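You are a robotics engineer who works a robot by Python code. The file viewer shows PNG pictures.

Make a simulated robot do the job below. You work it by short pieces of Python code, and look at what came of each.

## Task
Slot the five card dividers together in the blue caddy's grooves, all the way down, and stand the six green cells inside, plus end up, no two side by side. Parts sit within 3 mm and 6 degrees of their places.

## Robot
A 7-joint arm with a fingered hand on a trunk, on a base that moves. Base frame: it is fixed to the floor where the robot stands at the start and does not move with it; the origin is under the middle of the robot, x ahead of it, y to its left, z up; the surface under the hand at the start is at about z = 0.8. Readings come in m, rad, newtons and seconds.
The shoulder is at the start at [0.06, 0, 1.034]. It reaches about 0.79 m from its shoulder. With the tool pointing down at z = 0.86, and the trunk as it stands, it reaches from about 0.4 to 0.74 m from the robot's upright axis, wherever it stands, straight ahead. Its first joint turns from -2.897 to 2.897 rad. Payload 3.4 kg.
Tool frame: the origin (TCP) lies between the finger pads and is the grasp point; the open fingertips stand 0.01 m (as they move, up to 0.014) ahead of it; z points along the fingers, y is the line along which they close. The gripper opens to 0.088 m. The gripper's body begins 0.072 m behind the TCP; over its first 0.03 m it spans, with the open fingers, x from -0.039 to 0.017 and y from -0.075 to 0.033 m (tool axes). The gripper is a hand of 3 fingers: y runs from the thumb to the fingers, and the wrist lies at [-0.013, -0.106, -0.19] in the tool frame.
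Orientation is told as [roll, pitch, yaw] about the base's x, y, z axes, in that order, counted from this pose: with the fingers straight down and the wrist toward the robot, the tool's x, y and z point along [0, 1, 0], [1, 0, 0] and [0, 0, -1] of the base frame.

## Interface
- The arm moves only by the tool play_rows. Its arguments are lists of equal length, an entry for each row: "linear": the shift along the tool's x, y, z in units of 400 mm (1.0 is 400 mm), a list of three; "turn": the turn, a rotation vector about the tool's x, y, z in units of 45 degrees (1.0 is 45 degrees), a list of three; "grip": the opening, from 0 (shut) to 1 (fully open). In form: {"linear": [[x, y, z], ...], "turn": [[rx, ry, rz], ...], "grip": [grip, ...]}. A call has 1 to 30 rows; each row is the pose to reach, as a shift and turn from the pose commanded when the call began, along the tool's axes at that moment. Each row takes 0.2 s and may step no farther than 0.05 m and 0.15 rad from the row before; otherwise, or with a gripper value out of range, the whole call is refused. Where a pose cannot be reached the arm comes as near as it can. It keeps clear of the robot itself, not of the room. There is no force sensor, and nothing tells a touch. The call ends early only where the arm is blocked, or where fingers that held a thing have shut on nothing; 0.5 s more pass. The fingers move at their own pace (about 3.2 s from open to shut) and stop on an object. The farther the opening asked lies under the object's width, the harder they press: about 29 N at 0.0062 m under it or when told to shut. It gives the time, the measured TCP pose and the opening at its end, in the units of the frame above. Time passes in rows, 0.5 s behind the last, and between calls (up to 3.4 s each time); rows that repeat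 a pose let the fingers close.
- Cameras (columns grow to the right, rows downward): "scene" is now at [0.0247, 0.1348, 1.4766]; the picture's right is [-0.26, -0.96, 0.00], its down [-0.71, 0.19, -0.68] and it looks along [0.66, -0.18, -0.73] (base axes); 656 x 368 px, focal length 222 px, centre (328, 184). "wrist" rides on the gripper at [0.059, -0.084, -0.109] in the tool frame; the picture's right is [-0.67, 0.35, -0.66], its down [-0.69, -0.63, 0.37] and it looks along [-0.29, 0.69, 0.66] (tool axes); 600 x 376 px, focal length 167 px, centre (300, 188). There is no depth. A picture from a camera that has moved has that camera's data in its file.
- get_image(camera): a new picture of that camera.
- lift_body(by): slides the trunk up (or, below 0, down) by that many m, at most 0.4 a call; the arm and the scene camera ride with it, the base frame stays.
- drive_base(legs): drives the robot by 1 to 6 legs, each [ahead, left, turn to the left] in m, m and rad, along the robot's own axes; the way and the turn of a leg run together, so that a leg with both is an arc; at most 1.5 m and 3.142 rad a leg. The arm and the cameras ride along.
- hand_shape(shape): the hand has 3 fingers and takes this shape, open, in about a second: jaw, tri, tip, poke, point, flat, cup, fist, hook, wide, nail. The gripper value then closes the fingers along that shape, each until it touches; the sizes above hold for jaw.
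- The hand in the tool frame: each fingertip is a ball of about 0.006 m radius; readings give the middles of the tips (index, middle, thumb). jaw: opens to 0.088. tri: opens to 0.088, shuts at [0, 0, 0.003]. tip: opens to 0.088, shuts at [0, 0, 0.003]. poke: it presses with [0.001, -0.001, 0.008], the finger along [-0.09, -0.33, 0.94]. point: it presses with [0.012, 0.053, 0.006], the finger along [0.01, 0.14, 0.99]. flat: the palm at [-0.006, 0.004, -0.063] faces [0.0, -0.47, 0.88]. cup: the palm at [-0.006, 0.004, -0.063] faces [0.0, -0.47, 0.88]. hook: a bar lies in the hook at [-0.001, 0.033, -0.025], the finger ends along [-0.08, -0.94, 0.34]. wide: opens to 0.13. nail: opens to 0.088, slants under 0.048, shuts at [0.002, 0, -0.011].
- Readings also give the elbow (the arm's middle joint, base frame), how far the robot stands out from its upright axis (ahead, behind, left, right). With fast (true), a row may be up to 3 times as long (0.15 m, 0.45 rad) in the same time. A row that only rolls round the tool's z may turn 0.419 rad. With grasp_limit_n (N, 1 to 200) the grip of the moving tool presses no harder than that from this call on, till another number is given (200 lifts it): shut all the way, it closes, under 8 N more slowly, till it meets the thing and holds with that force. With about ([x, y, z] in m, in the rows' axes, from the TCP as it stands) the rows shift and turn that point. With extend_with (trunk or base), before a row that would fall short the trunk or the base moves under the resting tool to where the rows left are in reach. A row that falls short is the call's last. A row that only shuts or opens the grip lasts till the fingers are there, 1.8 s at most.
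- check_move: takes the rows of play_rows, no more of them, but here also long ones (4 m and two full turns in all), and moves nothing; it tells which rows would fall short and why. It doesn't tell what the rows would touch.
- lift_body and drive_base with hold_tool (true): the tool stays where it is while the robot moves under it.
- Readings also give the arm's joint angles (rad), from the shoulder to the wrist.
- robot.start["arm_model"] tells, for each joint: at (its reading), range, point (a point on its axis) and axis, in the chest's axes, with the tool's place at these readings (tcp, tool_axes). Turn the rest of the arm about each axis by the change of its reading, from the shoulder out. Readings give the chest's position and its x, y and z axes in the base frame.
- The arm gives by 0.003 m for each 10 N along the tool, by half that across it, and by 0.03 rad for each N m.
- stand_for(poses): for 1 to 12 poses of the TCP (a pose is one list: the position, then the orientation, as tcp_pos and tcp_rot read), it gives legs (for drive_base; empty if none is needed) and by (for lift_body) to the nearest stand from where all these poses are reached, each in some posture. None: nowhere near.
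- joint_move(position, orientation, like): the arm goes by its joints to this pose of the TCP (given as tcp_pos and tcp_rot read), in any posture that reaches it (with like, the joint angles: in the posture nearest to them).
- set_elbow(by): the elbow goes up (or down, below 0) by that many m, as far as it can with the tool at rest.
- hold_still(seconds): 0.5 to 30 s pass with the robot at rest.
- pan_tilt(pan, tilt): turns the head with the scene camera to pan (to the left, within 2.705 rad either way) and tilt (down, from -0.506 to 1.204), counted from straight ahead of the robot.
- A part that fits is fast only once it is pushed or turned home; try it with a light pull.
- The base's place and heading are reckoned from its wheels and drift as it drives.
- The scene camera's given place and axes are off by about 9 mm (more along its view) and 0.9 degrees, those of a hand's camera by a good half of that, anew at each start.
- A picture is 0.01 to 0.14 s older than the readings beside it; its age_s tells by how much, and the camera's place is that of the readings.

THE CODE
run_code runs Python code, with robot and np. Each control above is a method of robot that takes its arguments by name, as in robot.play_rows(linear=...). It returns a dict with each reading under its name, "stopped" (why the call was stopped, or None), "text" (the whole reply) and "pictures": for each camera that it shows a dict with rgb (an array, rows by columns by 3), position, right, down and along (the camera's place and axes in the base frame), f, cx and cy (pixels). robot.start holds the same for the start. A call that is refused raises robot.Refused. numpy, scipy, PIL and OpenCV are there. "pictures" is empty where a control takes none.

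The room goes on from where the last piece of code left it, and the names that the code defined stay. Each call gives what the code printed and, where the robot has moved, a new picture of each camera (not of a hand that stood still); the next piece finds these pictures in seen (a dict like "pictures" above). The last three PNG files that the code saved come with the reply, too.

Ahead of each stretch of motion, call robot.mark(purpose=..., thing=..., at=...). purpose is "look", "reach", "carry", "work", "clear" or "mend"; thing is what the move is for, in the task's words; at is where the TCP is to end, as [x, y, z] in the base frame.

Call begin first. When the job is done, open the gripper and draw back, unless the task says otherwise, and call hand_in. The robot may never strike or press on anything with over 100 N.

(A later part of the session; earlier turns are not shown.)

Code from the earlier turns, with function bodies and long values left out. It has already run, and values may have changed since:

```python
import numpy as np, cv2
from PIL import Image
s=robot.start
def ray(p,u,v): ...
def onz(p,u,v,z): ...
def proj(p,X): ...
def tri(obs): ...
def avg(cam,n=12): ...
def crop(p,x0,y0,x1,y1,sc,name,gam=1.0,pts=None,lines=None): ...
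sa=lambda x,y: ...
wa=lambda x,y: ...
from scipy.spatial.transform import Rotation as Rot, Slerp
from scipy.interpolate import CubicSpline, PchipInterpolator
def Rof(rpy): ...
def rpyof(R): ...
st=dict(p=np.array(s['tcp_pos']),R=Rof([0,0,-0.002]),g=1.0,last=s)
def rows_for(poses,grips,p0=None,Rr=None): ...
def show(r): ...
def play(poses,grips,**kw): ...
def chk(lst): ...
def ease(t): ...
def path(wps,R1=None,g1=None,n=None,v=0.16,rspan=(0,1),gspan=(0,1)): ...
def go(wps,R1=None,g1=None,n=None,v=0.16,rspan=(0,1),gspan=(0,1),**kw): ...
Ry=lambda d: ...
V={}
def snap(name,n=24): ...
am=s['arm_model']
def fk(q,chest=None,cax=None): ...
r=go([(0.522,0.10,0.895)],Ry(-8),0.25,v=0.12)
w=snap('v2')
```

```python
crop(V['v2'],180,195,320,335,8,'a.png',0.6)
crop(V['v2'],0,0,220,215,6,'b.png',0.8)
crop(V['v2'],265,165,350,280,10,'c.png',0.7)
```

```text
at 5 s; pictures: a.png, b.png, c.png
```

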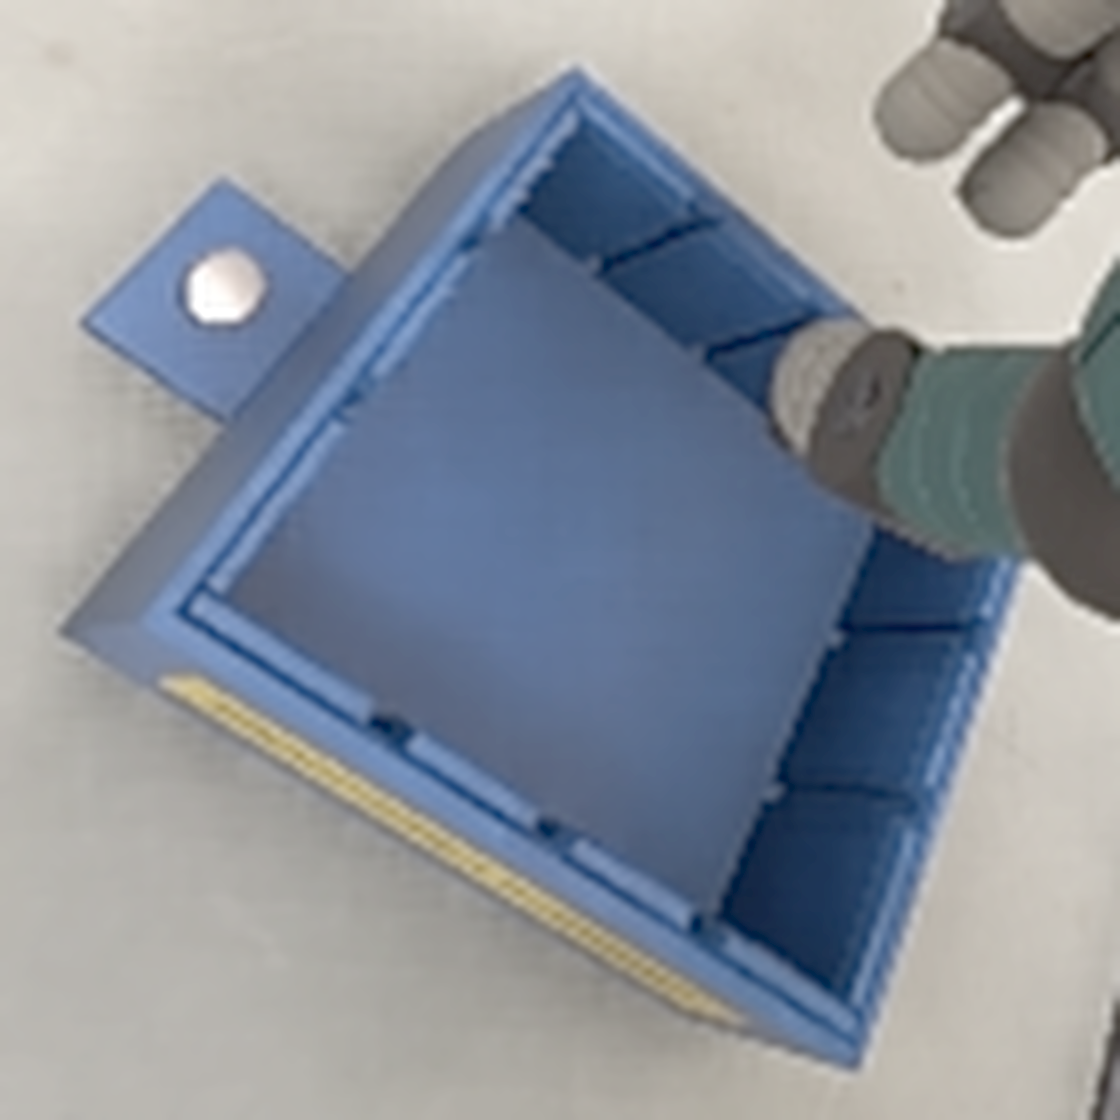

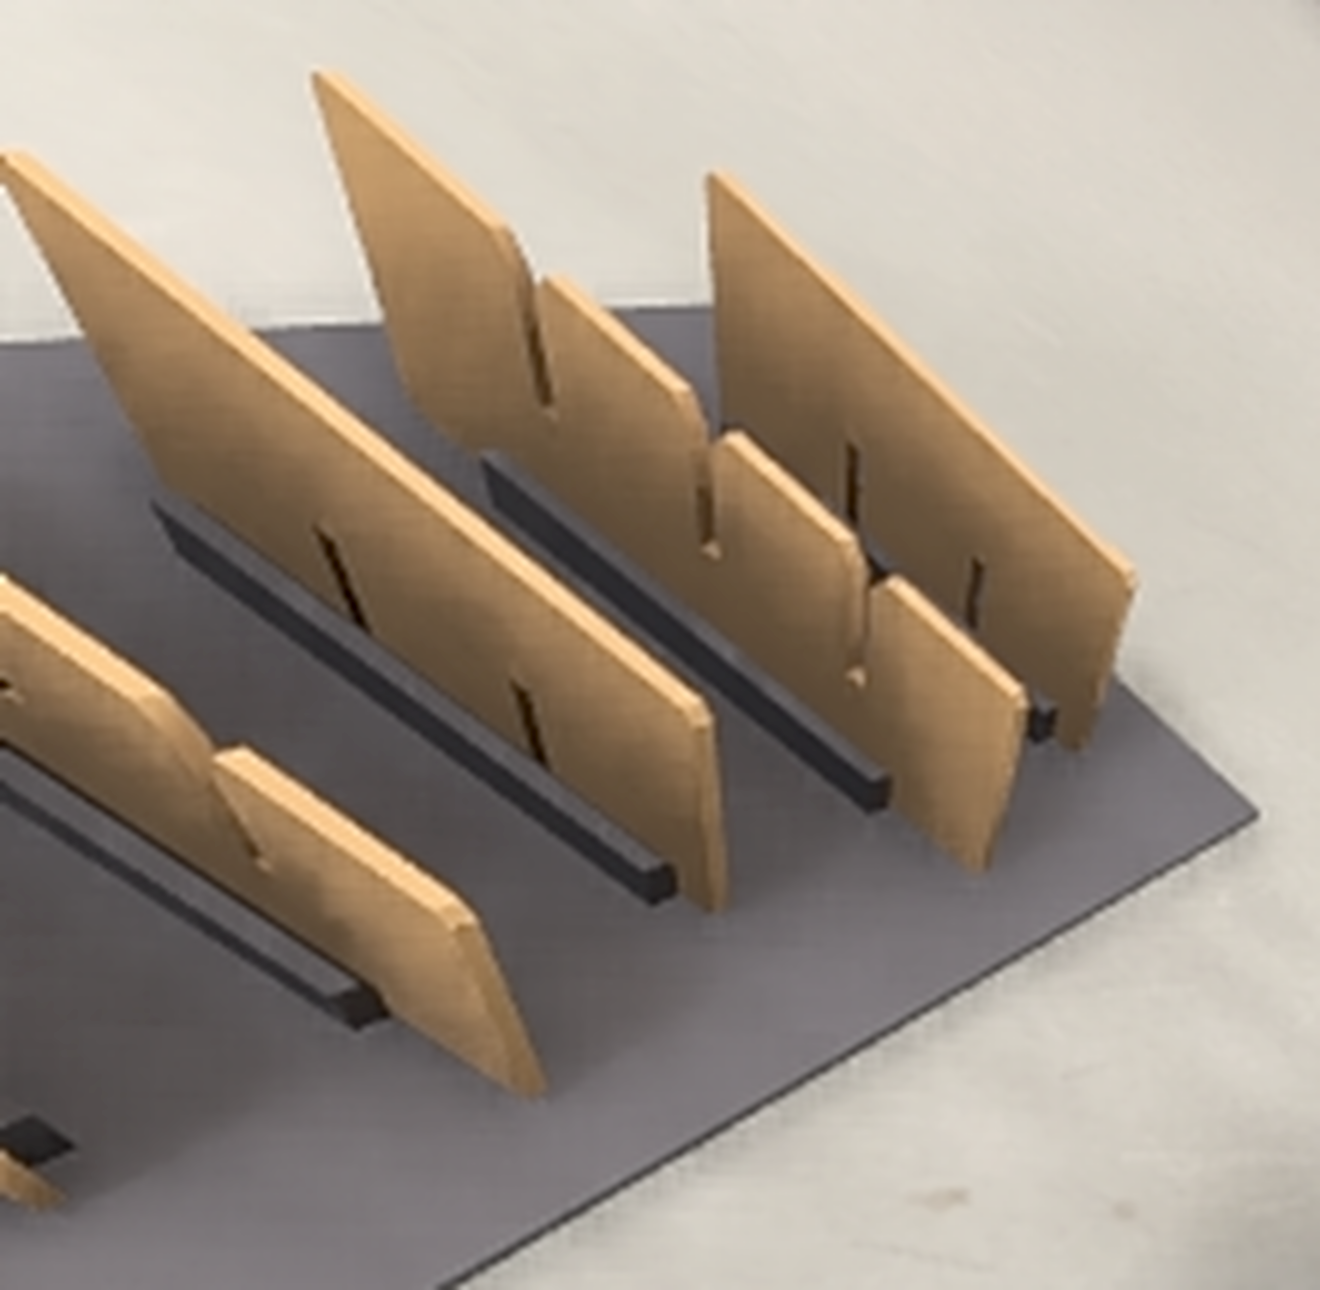

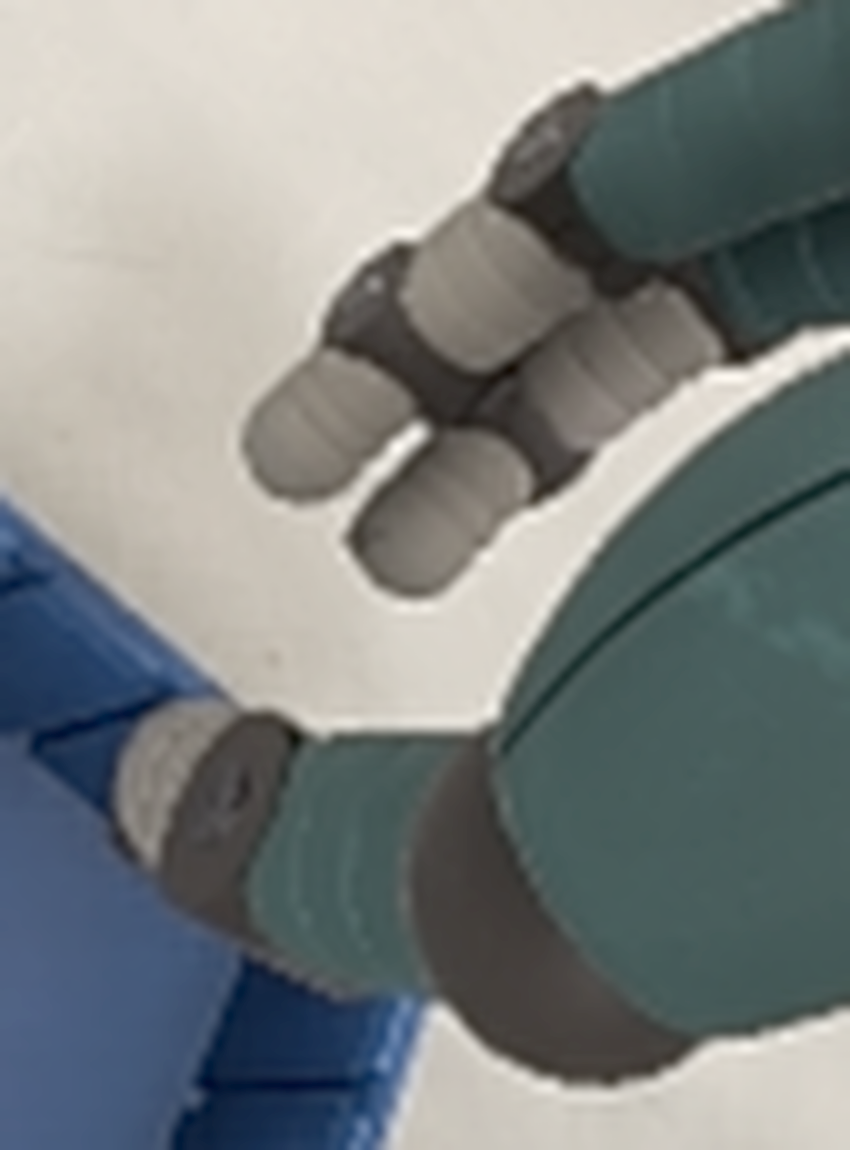

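```python
from scipy.optimize import least_squares
from scipy.ndimage import map_coordinates, gaussian_filter
def orth(M):
    u,_,vt=np.linalg.svd(M);return u@vt
CT0=np.array([0.058,-0.0837,-0.109])
CR0=orth(sum(V[k]['tR'].T@np.c_[V[k]['right'],V[k]['down'],V[k]['along']] for k in('v0','v1','v2')))
P={};PR={}
def par(n,v,sd): P[n]=np.array(v,float); PR[n]=(np.array(v,float),np.ones(len(v))*np.array(sd,float))
def rv(v): return cv2.Rodrigues(np.asarray(v,float))[0]
def lg(R): return Rot.from_matrix(R).as_rotvec()
par('cam',np.zeros(6),[.004]*3+[.01]*3)
par('K',[166.7,300,188,0],[.5,.3,.3,.01])
par('zt',[0.8],[.02])
par('cad',[0.494,0.082,-0.14],[.05,.05,.3])
par('cadd',[.037,.048,.03,.003,.0215,.006,.01,.018,.002],.01) # a,b,H,floor,pitch,wall+rib,ear half,ear len,ear th
par('mat',[0.53,0.275,-0.14,.083,.055,.002],[.05,.05,.3,.02,.02,.001])
par('tray',[0.47,-0.1,-0.14,.04,.06,.002],[.05,.05,.3,.02,.02,.001])
par('card',[.0455,.0345,.045,.001],[.01,.01,.01,.0005]) # half long, half short, height, half thickness
for k,xy in dict(S1=(.4713,.2846),L1=(.5021,.2803),S2=(.534,.2763),L2=(.5658,.2717),S3=(.5964,.2668)).items():
    par(k,[xy[0]-.004,xy[1],-0.14,0],[.02,.02,.1,.05])
def addview(k): par('V'+k,np.zeros(6),[1]*6)
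for k in('v0','v1','v2'):addview(k)
def tool(k):
    d=P['V'+k];return V[k]['tp']+d[:3],rv(d[3:])@V[k]['tR']
def camT(): return CT0+P['cam'][:3],rv(P['cam'][3:])@CR0
def cam(k):
    p,R=tool(k);t,C=camT();return p+R@t,R@C
def pix(Xc):
    f,cx,cy,k1=P['K'];n=Xc[...,:2]/Xc[...,2:3];n=n*(1+k1*(n**2).sum(-1,keepdims=True));return n*f+[cx,cy]
def pj(k,X):
    o,C=cam(k);return pix((np.asarray(X)-o)@C)
def pjt(X):
    t,C=camT();return pix((np.asarray(X)-t)@C)
def Rz(a): c,s_=np.cos(a),np.sin(a);return np.array([[c,-s_,0],[s_,c,0],[0,0,1]])
def loc(n,X): q=P[n];return np.asarray(X,float)@Rz(q[2]).T+[q[0],q[1],P['zt'][0]]
def cadc(sx,sy,t): d=P['cadd'];return loc('cad',[sx*d[0],sy*d[1],t*d[2]])
def ear(sx,sy,t=1,o=1): d=P['cadd'];return loc('cad',[sx*d[6],sy*(d[1]+o*d[7]),t*d[8]])
def cadi(sx,sy): d=P['cadd'];return loc('cad',[sx*(d[0]-d[5]),sy*(d[1]-d[5]),d[3]])
def gL(i,sy): d=P['cadd'];return loc('cad',[i*d[4]/2,sy*(d[1]-d[5]),d[3]])
def gS(sx,j): d=P['cadd'];return loc('cad',[sx*(d[0]-d[5]),j*d[4],d[3]])
def plate(n,sx,sy,t=1): q=P[n];return loc(n,[sx*q[3],sy*q[4],t*q[5]])
def cardpose(n):
    q=P[n];return np.array([q[0],q[1],P['zt'][0]+P['mat'][5]]),Rz(q[2])@rv([0,q[3],0])
def cardp(n,sx,sy,t):
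    d=P['card'];p,R=cardpose(n);return p+R@[sx*d[3],sy*(d[0] if n[0]=='L' else d[1]),t*d[2]]
OBS=[]
def po(k,fn,a,uv,c=(0,0,1),sd=0.4): OBS.append((k,fn,a,np.array(uv)/c[2]+c[:2],sd))
c=(30,100,7)
for fn,a,uv in [(cadc,(-1,1,1),(60,232)),(cadc,(1,1,1),(797,48)),(cadc,(1,-1,1),(1299,520)),(cadc,(-1,-1,1),(863,843)),(cadc,(-1,-1,0),(843,901)),(ear,(1,-1),(1224,768)),(ear,(-1,-1,.5),(1113,866)),(cadi,(1,1),(787,222)),(gL,(-1,1),(460,325)),(gL,(1,1),(641,265)),(gS,(1,1),(895,316)),(gS,(1,0),(1006,414)),(gS,(1,-1),(1106,504))]: po('v1',fn,a,uv,c)
c=(180,195,8)
for fn,a,uv in [(cadc,(1,1,1),(577,64)),(cadc,(-1,-1,1),(858,1072)),(cadc,(-1,1,1),(140,617)),(cadc,(-1,1,0),(58,631)),(ear,(1,1),(222,177)),(ear,(-1,1,0),(79,323)),(cadi,(1,1),(518,215)),(gS,(1,1),(592,272)),(gS,(1,0),(695,358)),(gL,(1,-1),(830,638)),(gL,(-1,-1),(766,794))]: po('v2',fn,a,uv,c)
c=(80,82,12)
for fn,a,uv in [(cadc,(-1,1,1),(92,142)),(cadc,(1,1,1),(660,88)),(cadc,(1,-1,1),(1076,540)),(cadc,(-1,-1,1),(610,660)),(cadc,(-1,-1,0),(615,780)),(ear,(1,-1),(998,778)),(ear,(-1,-1,.5),(873,828))]: po('v0',fn,a,uv,c)
po('v0',plate,('mat',1,-1,.5),(1185,597),(0,0,9));po('v0',plate,('mat',-1,-1,0),(168,604),(0,0,9));po('v2',plate,('mat',1,-1,.5),(1260,815),(0,0,6));po('v1',plate,('mat',1,-1,.5),(253,118),(0,0,2),.7);po('v2',plate,('mat',-1,-1,0),(16,506),(0,0,2),.7)
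c=(120,145,9)
po('v0',plate,('tray',-1,1,.5),(343,288),c);po('v0',plate,('tray',1,-1),(958,465),c);po('v0',plate,('tray',-1,-1,.5),(716,653),c)
c=(0,0,2)
po('v1',plate,('tray',-1,1,0),(415,551),c,.7);po('v1',plate,('tray',1,1),(501,444),c,.7);po('v1',plate,('tray',-1,-1,.5),(562,659),c,.7);po('v2',plate,('tray',1,1),(657,568),c,.7);po('v2',plate,('tray',-1,1,0),(625,710),c,.7)
c=(0,0,6)
for a,uv in [(('L2',0,1,1),(320,70)),(('L2',0,-1,1),(1018,697)),(('S3',0,1,1),(712,170)),(('S3',0,-1,1),(1133,578)),(('S2',0,1,1),(8,150)),(('S2',0,-1,1),(702,717)),(('L1',0,-1,1),(460,922))]: po('v2',cardp,a,uv,c,.7)
c=(0,0,9)
for a,uv in [(('S1',0,-1,1),(108,248)),(('L1',0,-1,1),(436,328)),(('S2',0,-1,1),(621,292)),(('L2',0,-1,1),(862,360)),(('S3',0,-1,1),(1000,328)),(('S3',0,1,1),(750,55))]: po('v0',cardp,a,uv,c,.7)
TIP=[('v2',0,np.array([265+30.2,165+44.3])),('v2',1,np.array([265+41.2,165+53.7]))]
EDG={}
def vres(k):
    w=V[k];p,R=tool(k);Cm=np.c_[w['right'],w['down'],w['along']]
    out=[P['V'+k][:3]/.001,P['V'+k][3:]/.003,(p+R@CT0-w['position'])/.001,lg(R@CR0@orth(Cm).T)/.003]
    if not w.get('contact'): out+=[(p-w['cp']-P['off'][:3])/.001,(lg(R@w['cR'].T)-P['off'][3:])/.004]
    return np.concatenate(out)
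par('off',np.zeros(6),[.0015]*3+[.003]*3)
def eres(k,e):
    A,B,pts,sd=e;a,b=pj(k,[A[0](*A[1:]),B[0](*B[1:])]);t=(b-a)/np.linalg.norm(b-a)
    return ((pts-a)@[-t[1],t[0]])/sd
def solve(free=None,views=None,verbose=True):
    free=list(P) if free is None else free
    views=[k[1:] for k in P if k[0]=='V'] if views is None else views
    ix=np.cumsum([0]+[len(P[n]) for n in free])
    def f(x):
        for i,n in enumerate(free):P[n]=x[ix[i]:ix[i+1]].copy()
        r=[(P[n]-PR[n][0])/PR[n][1] for n in free]+[vres(k) for k in views]
        r+=[(pj(k,fn(*a))-uv)/sd for k,fn,a,uv,sd in OBS if k in views]
        r+=[(pjt(V[k]['tips'][i])-uv)/.7 for k,i,uv in TIP]
        r+=[eres(k[0],e) for k,e in EDG.items() if k[0] in views]
        return np.concatenate(r)
    x0=np.concatenate([P[n] for n in free])
    o=least_squares(f,x0,x_scale='jac',loss='soft_l1',f_scale=2,max_nfev=25);f(o.x)
    sd=np.sqrt(np.diag(np.linalg.pinv(o.jac.T@o.jac)))
    if verbose:
        print('cost',o.cost,len(o.fun))
        for i,n in enumerate(free):print(n,P[n],'+-',sd[ix[i]:ix[i+1]])
solve()
for k,fn,a,uv,sd in OBS:
    e=pj(k,fn(*a))-uv
    if abs(e).max()>.6:print(k,fn.__name__,a,e)
print([pjt(V[k]['tips'][i])-uv for k,i,uv in TIP])
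```

```text
cost 57.16970781906809 255
cam [ 0.002   0.0057 -0.0005 -0.0019  0.0013  0.0017] +- [0.0017 0.0025 0.0028 0.0038 0.0027 0.0039]
K [166.8178 300.0907 188.0316  -0.0015] +- [0.4431 0.2915 0.2923 0.0015]
zt [0.8059] +- [0.0028]
cad [ 0.5     0.084  -0.1342] +- [0.0022 0.0019 0.0043]
cadd [0.0384 0.0497 0.0378 0.0053 0.0226 0.0057 0.0118 0.022  0.0019] +- [0.0002 0.0002 0.0007 0.0008 0.0003 0.0003 0.0002 0.0003 0.0012]
mat [ 0.5361  0.2769 -0.134   0.0854  0.0546  0.0018] +- [0.0035 0.0185 0.0063 0.0005 0.0186 0.0009]
tray [ 0.4748 -0.1048 -0.1314  0.042   0.0618  0.0016] +- [0.0024 0.0019 0.006  0.0004 0.0004 0.0008]
card [0.0465 0.0354 0.0479 0.001 ] +- [0.0006 0.0005 0.0016 0.0005]
S1 [ 0.4728  0.2909 -0.1359  0.0014] +- [0.0049 0.0031 0.0986 0.0497]
L1 [ 0.5042  0.2864 -0.1339  0.0016] +- [0.0055 0.0026 0.0976 0.0497]
S2 [ 0.5368  0.2829 -0.1306  0.0017] +- [0.0035 0.0025 0.0099 0.0497]
L2 [ 0.5688  0.2791 -0.1296  0.0018] +- [0.0035 0.0025 0.0108 0.0497]
S3 [ 0.601   0.2746 -0.1317  0.0023] +- [0.0036 0.0025 0.0143 0.0497]
Vv0 [ 0.0001 -0.0005 -0.0003 -0.0012 -0.0001  0.0019] +- [0.0006 0.0006 0.0006 0.0016 0.0017 0.0016]
Vv1 [ 0.0007 -0.     -0.0004  0.001   0.0018 -0.0033] +- [0.0005 0.0005 0.0005 0.0017 0.0018 0.0016]
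Vv2 [-0.0002 -0.0002  0.0005  0.0003 -0.001   0.0006] +- [0.0006 0.0006 0.0006 0.0018 0.0018 0.0016]
off [-0.0003 -0.0001  0.0001  0.0001 -0.0007  0.0013] +- [0.0007 0.0007 0.0007 0.002  0.002  0.002 ]
v1 gL (-1, 1) [0.8185 0.1258]
v2 cadi (1, 1) [-4.3811 -3.8691]
[array([0.9499, 0.0561]), array([-0.9537, -0.2509])]
at 5 s; pictures: none, as the robot has not moved
```

```python
OBS=[o for o in OBS if not(o[0]=='v2' and o[1] is cadi)]
def view(k,x0,y0,x1,y1,sc,name=None,gam=0.75,lines=(),pts=(),col=(255,0,0)):
    x0,y0,x1,y1=max(0,int(x0)),max(0,int(y0)),int(x1),int(y1)
    im=cv2.resize(V[k]['rgb'][y0:y1,x0:x1],None,fx=sc,fy=sc,interpolation=cv2.INTER_LANCZOS4)
    im=np.ascontiguousarray((255*(im/255.)**gam).astype(np.uint8))
    for L in lines:
        cv2.polylines(im,[np.round((np.array(L)-[x0,y0])*sc*16-8).astype(np.int32)],False,col,1,cv2.LINE_AA,4)
    for q in pts:
        cv2.circle(im,tuple(int(t) for t in np.round((np.array(q)-[x0,y0])*sc*16-8)),32,(0,255,0),-1,cv2.LINE_AA,4)
    if name: Image.fromarray(im).save(name)
    return im
def ballT(c,r=0.006):
    t,C=camT();d=c-t;d/=np.linalg.norm(d);a=np.cross(d,[1,0,0]);a/=np.linalg.norm(a);b=np.cross(d,a)
    th=np.linspace(0,2*np.pi,40)[:,None];return pjt(c+r*(np.cos(th)*a+np.sin(th)*b))
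ims=[]
for k in('v0','v1','v2'):
    L=[ballT(c) for c in V[k]['tips']]
    col=[]
    for c in (pjt(V[k]['tips'][:2].mean(0)),pjt(V[k]['tips'][2])):
        x,y=np.round(c).astype(int)-18;print(k,x,y)
        col.append(view(k,x,y,x+36,y+36,12,lines=L))
    ims.append(np.vstack(col))
Image.fromarray(np.hstack(ims)).save('a.png')
crop(V['v0s'],408,100,500,185,12,'b.png',.7)
```

```text
v0 294 173
v0 248 269
v1 285 189
v1 261 236
v2 283 196
v2 268 226
at 5 s; pictures: a.png, b.png
```

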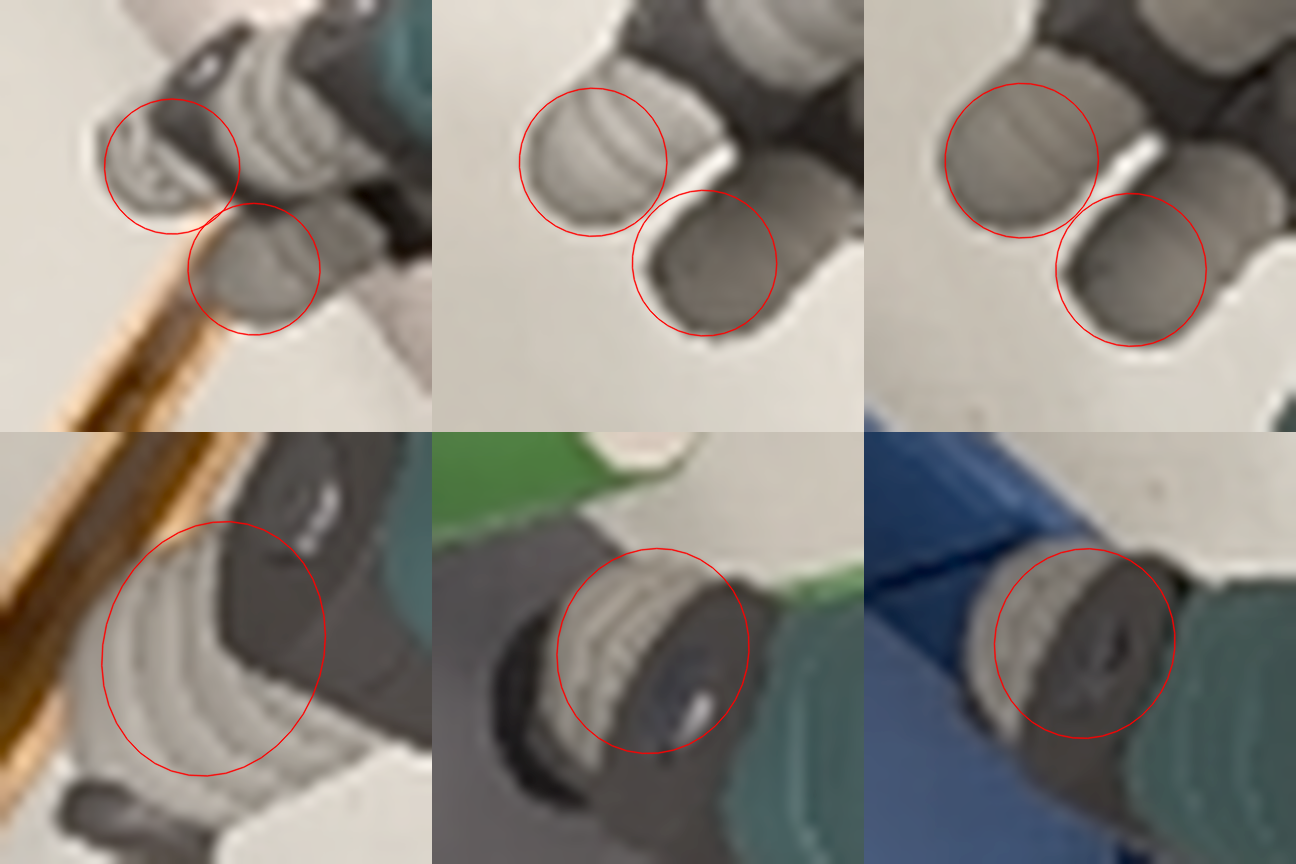

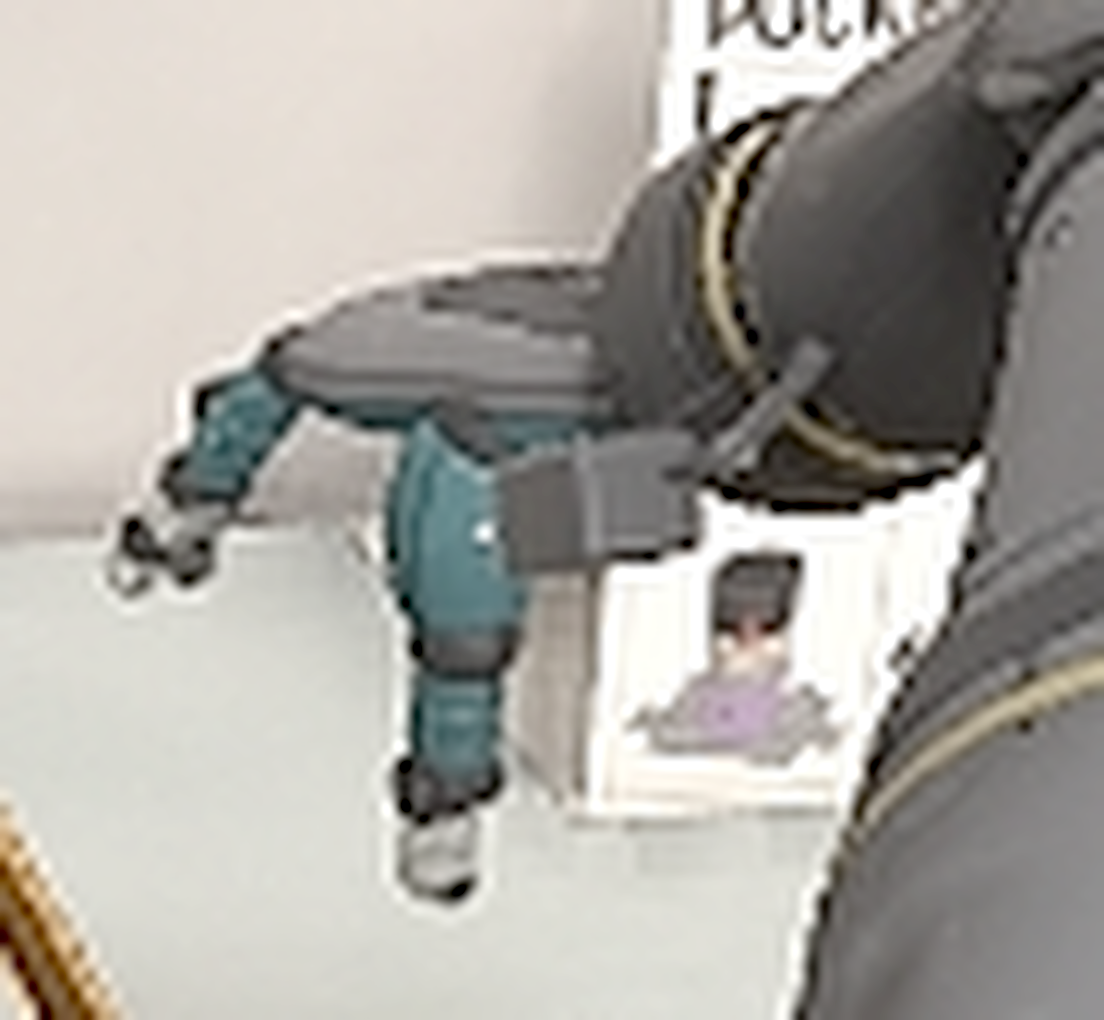

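```python
TIP+=[('v0',0,np.array([294+160/12,173+158/12])),('v0',1,np.array([294+260/12,173+268/12])),('v1',0,np.array([285+161/12,189+163/12])),('v1',1,np.array([285+286/12,189+275/12]))]
solve(verbose=False);print(P['cam'],P['zt'],P['L2'],P['card'],P['cadd'])
p,R=cardpose('L2');G=p+R@[0,-0.0093,P['card'][2]-0.0045];print(G)
robot.mark(purpose='reach',thing='far long card divider',at=G.tolist())
r=go([G+[-0.015,-0.05,0.04],G+[0,0,0.024]],Ry(-7.6),0.19,v=0.11)
w=snap('v3')
def cardlines(k,n):
    return [pj(k,[cardp(n,-1,1,0),cardp(n,-1,1,1),cardp(n,-1,-1,1),cardp(n,-1,-1,0),cardp(n,-1,1,0)])]
view('v3',130,130,400,376,5,'a.png',lines=sum([cardlines('v3',n) for n in('S1','L1','S2','L2','S3')],[]))
view('v3',130,130,400,376,5,'b.png');
```

```text
[ 0.0013  0.0072  0.0011 -0.0014  0.0014  0.0024] [0.8044] [ 0.5701  0.2781 -0.1302  0.0022] [0.0465 0.0354 0.0481 0.001 ] [0.0384 0.0498 0.0377 0.0043 0.0226 0.0053 0.0118 0.022  0.0017]
[0.569  0.2689 0.8498]
stopped None t 7.7 pos [0.5676, 0.2682, 0.8718] rot [0.0, 0.002, -0.13] w 0.0167
  cmd [0.569  0.2689 0.8738] [ 0.      0.     -0.1326] err mm [-1.4 -0.7 -2. ] q [-0.682, 0.763, -0.133, 1.382, -0.613, 0.59, 1.185]
  tips [[0.0055, 0.0128, 0.0031], [-0.0086, 0.0137, 0.0038], [-0.0004, -0.0143, 0.0018]] chest [-0.0008, 0.001, 1.0354] base [-0.0036, -0.005, -0.002]
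cam in tool [ 0.0594 -0.0823 -0.1101] [-0.6708  0.3468 -0.6555] [-0.2872  0.6935  0.6607]
Traceback (most recent call last):
  File "code12", line 9, in cardlines
    return [pj(k,[cardp(n,-1,1,0),cardp(n,-1,1,1),cardp(n,-1,-1,1),cardp(n,-1,-1,0),cardp(n,-1,1,0)])]
            ~~^^^^^^^^^^^^^^^^^^^^^^^^^^^^^^^^^^^^^^^^^^^^^^^^^^^^^^^^^^^^^^^^^^^^^^^^^^^^^^^^^^^^^^^
  File "code10", line 32, in pj
    o,C=cam(k);return pix((np.asarray(X)-o)@C)
        ~~~^^^
  File "code10", line 28, in cam
    p,R=tool(k);t,C=camT();return p+R@t,R@C
        ~~~~^^^
  File "code10", line 25, in tool
    d=P['V'+k];return V[k]['tp']+d[:3],rv(d[3:])@V[k]['tR']
      ~^^^^^^^
KeyError: 'Vv3'
at 8 s; pictures: scene, wrist
```

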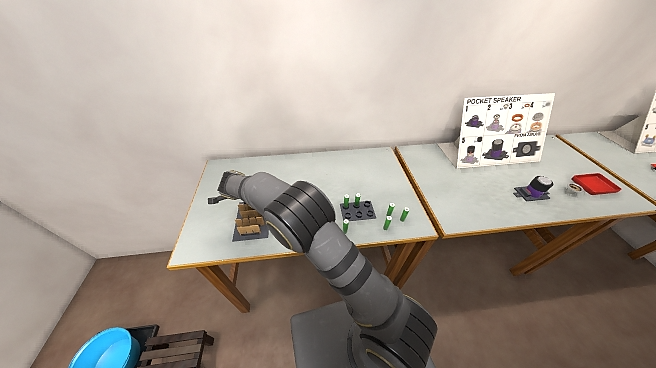

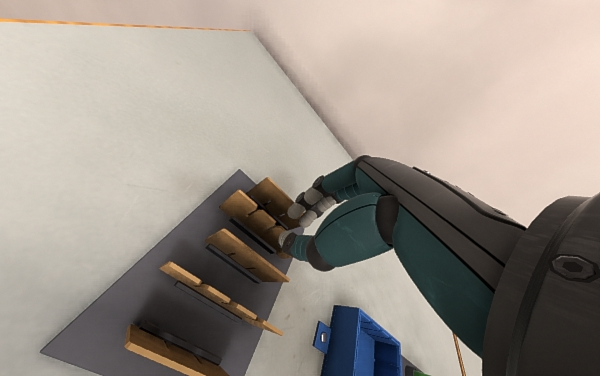

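```python
_snap=snap
def snap(name,n=24,contact=False):
    w=_snap(name,n);w['contact']=contact;addview(name);solve(['V'+name],[name],False);return w
addview('v3');solve(['Vv3'],['v3'])
view('v3',110,160,340,376,5,'a.png',lines=sum([cardlines('v3',n) for n in('S1','L1','S2','L2','S3')],[]))
view('v3',195,160,335,290,9,'b.png');
view('v3',300,295,420,376,9,'c.png',gam=.6);
```

```text
cost 7.075850357838281 36
Vv3 [ 0.0008  0.0005  0.0011  0.0002 -0.     -0.002 ] +- [0.0006 0.0006 0.0007 0.0019 0.0019 0.0019]
at 8 s; pictures: a.png, b.png, c.png
```

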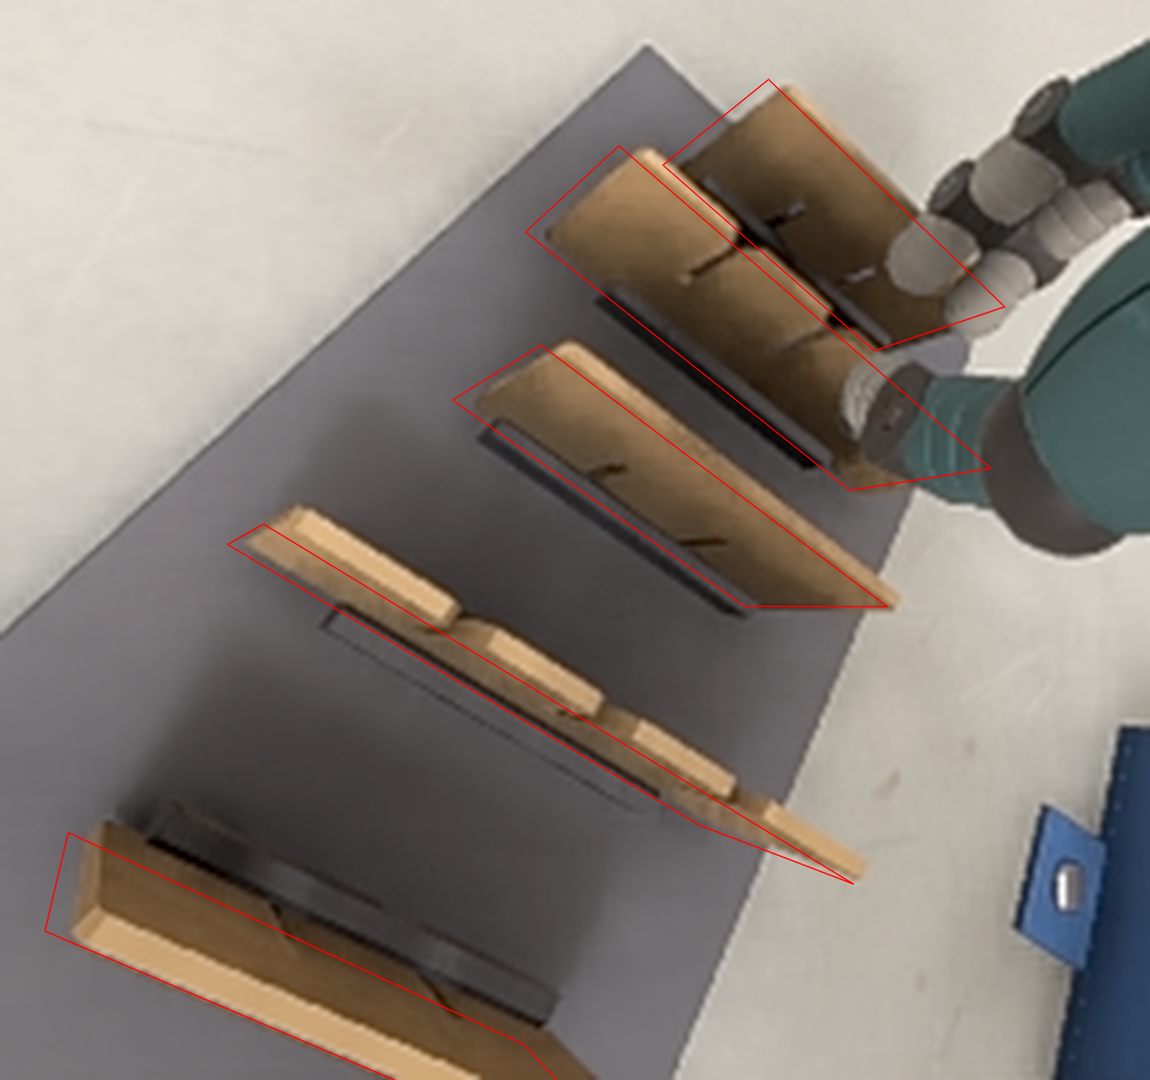

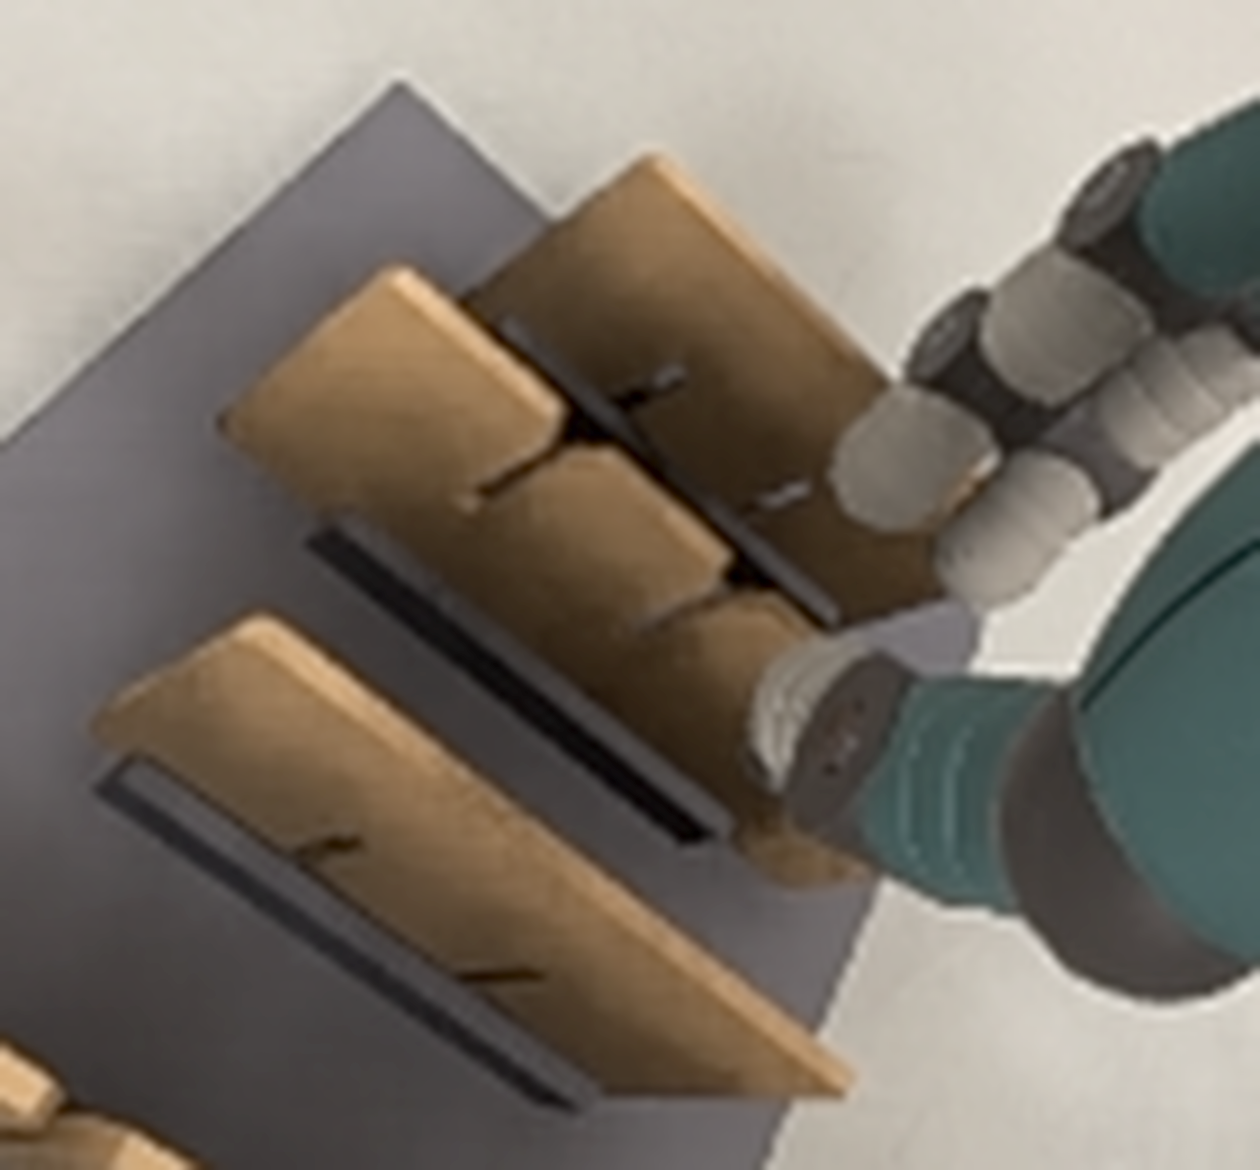

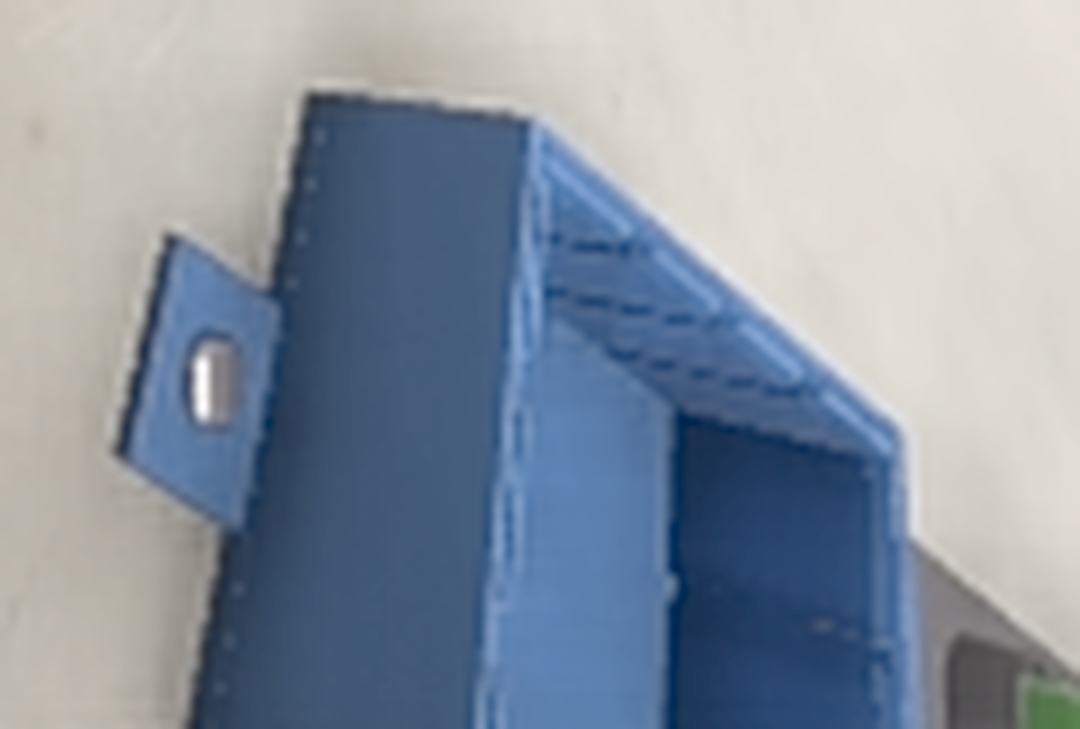

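```python
c=(110,160,5)
for a,uv in [(('L1',0,1,1),(298,510)),(('L1',0,-1,1),(867,873)),(('S1',0,1,1),(85,922)),(('S2',0,-1,1),(899,604)),(('S2',0,1,1),(564,341)),(('L2',0,1,1),(643,147)),(('S3',0,1,1),(786,85))]: po('v3',cardp,a,uv,c,.7)
po('v3',plate,('mat',1,1),(398,80),(195,160,9))
po('v3',plate,('mat',-1,1,.5),(39.5,351),(0,0,1),1)
c=(300,295,9)
for fn,a,uv in [(cadc,(1,1,0),(307,90)),(cadc,(1,1,1),(533,116)),(cadc,(1,-1,1),(903,427)),(ear,(1,1,0),(165,233)),(ear,(-1,1,0),(112,455))]: po('v3',fn,a,uv,c)
TIP+=[('v3',0,np.array([195+893/9,160+473/9])),('v3',1,np.array([195+993/9,160+552/9]))]
solve()
for k,fn,a,uv,sd in OBS:
    e=pj(k,fn(*a))-uv
    if abs(e).max()>.6:print(k,fn.__name__,a,e)
print([pjt(V[k]['tips'][i])-uv for k,i,uv in TIP])
view('v3',110,160,340,376,5,'a.png',lines=sum([cardlines('v3',n) for n in('S1','L1','S2','L2','S3')],[]))
view('v2',0,0,220,215,5,'b.png',lines=sum([cardlines('v2',n) for n in('S1','L1','S2','L2','S3')],[]));
```

```text
cost 34.34566824199697 317
cam [ 0.0015  0.0077  0.0015 -0.0009  0.0014  0.0036] +- [0.0011 0.0017 0.0019 0.003  0.002  0.0025]
K [166.853  300.1015 188.0345  -0.0007] +- [0.4049 0.2859 0.2873 0.001 ]
zt [0.8041] +- [0.0019]
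cad [ 0.5016  0.0831 -0.1356] +- [0.0016 0.0013 0.0027]
cadd [0.0382 0.0496 0.0379 0.0047 0.0225 0.0052 0.0117 0.0219 0.0022] +- [0.0001 0.0002 0.0004 0.0007 0.0002 0.0003 0.0002 0.0002 0.001 ]
mat [ 0.5387  0.2805 -0.1349  0.0851  0.0597  0.0017] +- [0.0017 0.0014 0.0036 0.0004 0.0003 0.0008]
tray [ 0.4761 -0.1053 -0.1324  0.0418  0.0617  0.0017] +- [0.0018 0.0014 0.0053 0.0004 0.0004 0.0008]
card [0.0462 0.0351 0.0488 0.001 ] +- [0.0003 0.0002 0.001  0.0005]
S1 [ 0.4748  0.2886 -0.1332  0.0021] +- [0.0029 0.0015 0.0132 0.0497]
L1 [ 0.5067  0.2843 -0.1421  0.0029] +- [0.0029 0.0014 0.0053 0.0497]
S2 [ 0.5386  0.2805 -0.1381  0.0025] +- [0.0029 0.0014 0.007  0.0497]
L2 [ 0.5702  0.2764 -0.1374  0.002 ] +- [0.0029 0.0014 0.0085 0.0497]
S3 [ 0.6019  0.2718 -0.1355  0.0023] +- [0.003  0.0014 0.0127 0.0497]
Vv0 [ 0.0001 -0.0002 -0.0004 -0.0006  0.0001  0.0024] +- [0.0006 0.0006 0.0006 0.0015 0.0017 0.0015]
Vv1 [ 0.0006  0.     -0.0004  0.001   0.0021 -0.0028] +- [0.0005 0.0005 0.0005 0.0017 0.0018 0.0016]
Vv2 [-0.     -0.0007  0.0004  0.0004 -0.0003 -0.0008] +- [0.0005 0.0005 0.0005 0.0016 0.0017 0.0014]
off [-0.0004 -0.0001 -0.0003  0.0002 -0.0001  0.0012] +- [0.0006 0.0006 0.0006 0.0019 0.0018 0.0018]
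Vv3 [ 0.0007  0.0008  0.0009 -0.0004 -0.0004 -0.0014] +- [0.0006 0.0006 0.0005 0.0017 0.0018 0.0017]
v1 cadi (1, 1) [-0.2317 -0.6233]
v3 cardp ('L2', 0, 1, 1) [-1.0225  0.0571]
v3 cardp ('S3', 0, 1, 1) [-0.6908 -0.2588]
[array([1.2662, 0.3823]), array([-0.4664,  0.2196]), array([1.4674, 0.5834]), array([0.0575, 0.0865]), array([0.3534, 0.0954]), array([-0.6276, -0.715 ]), array([-0.3242, -0.6308]), array([-1.2196, -0.1741])]
at 8 s; pictures: a.png, b.png
```

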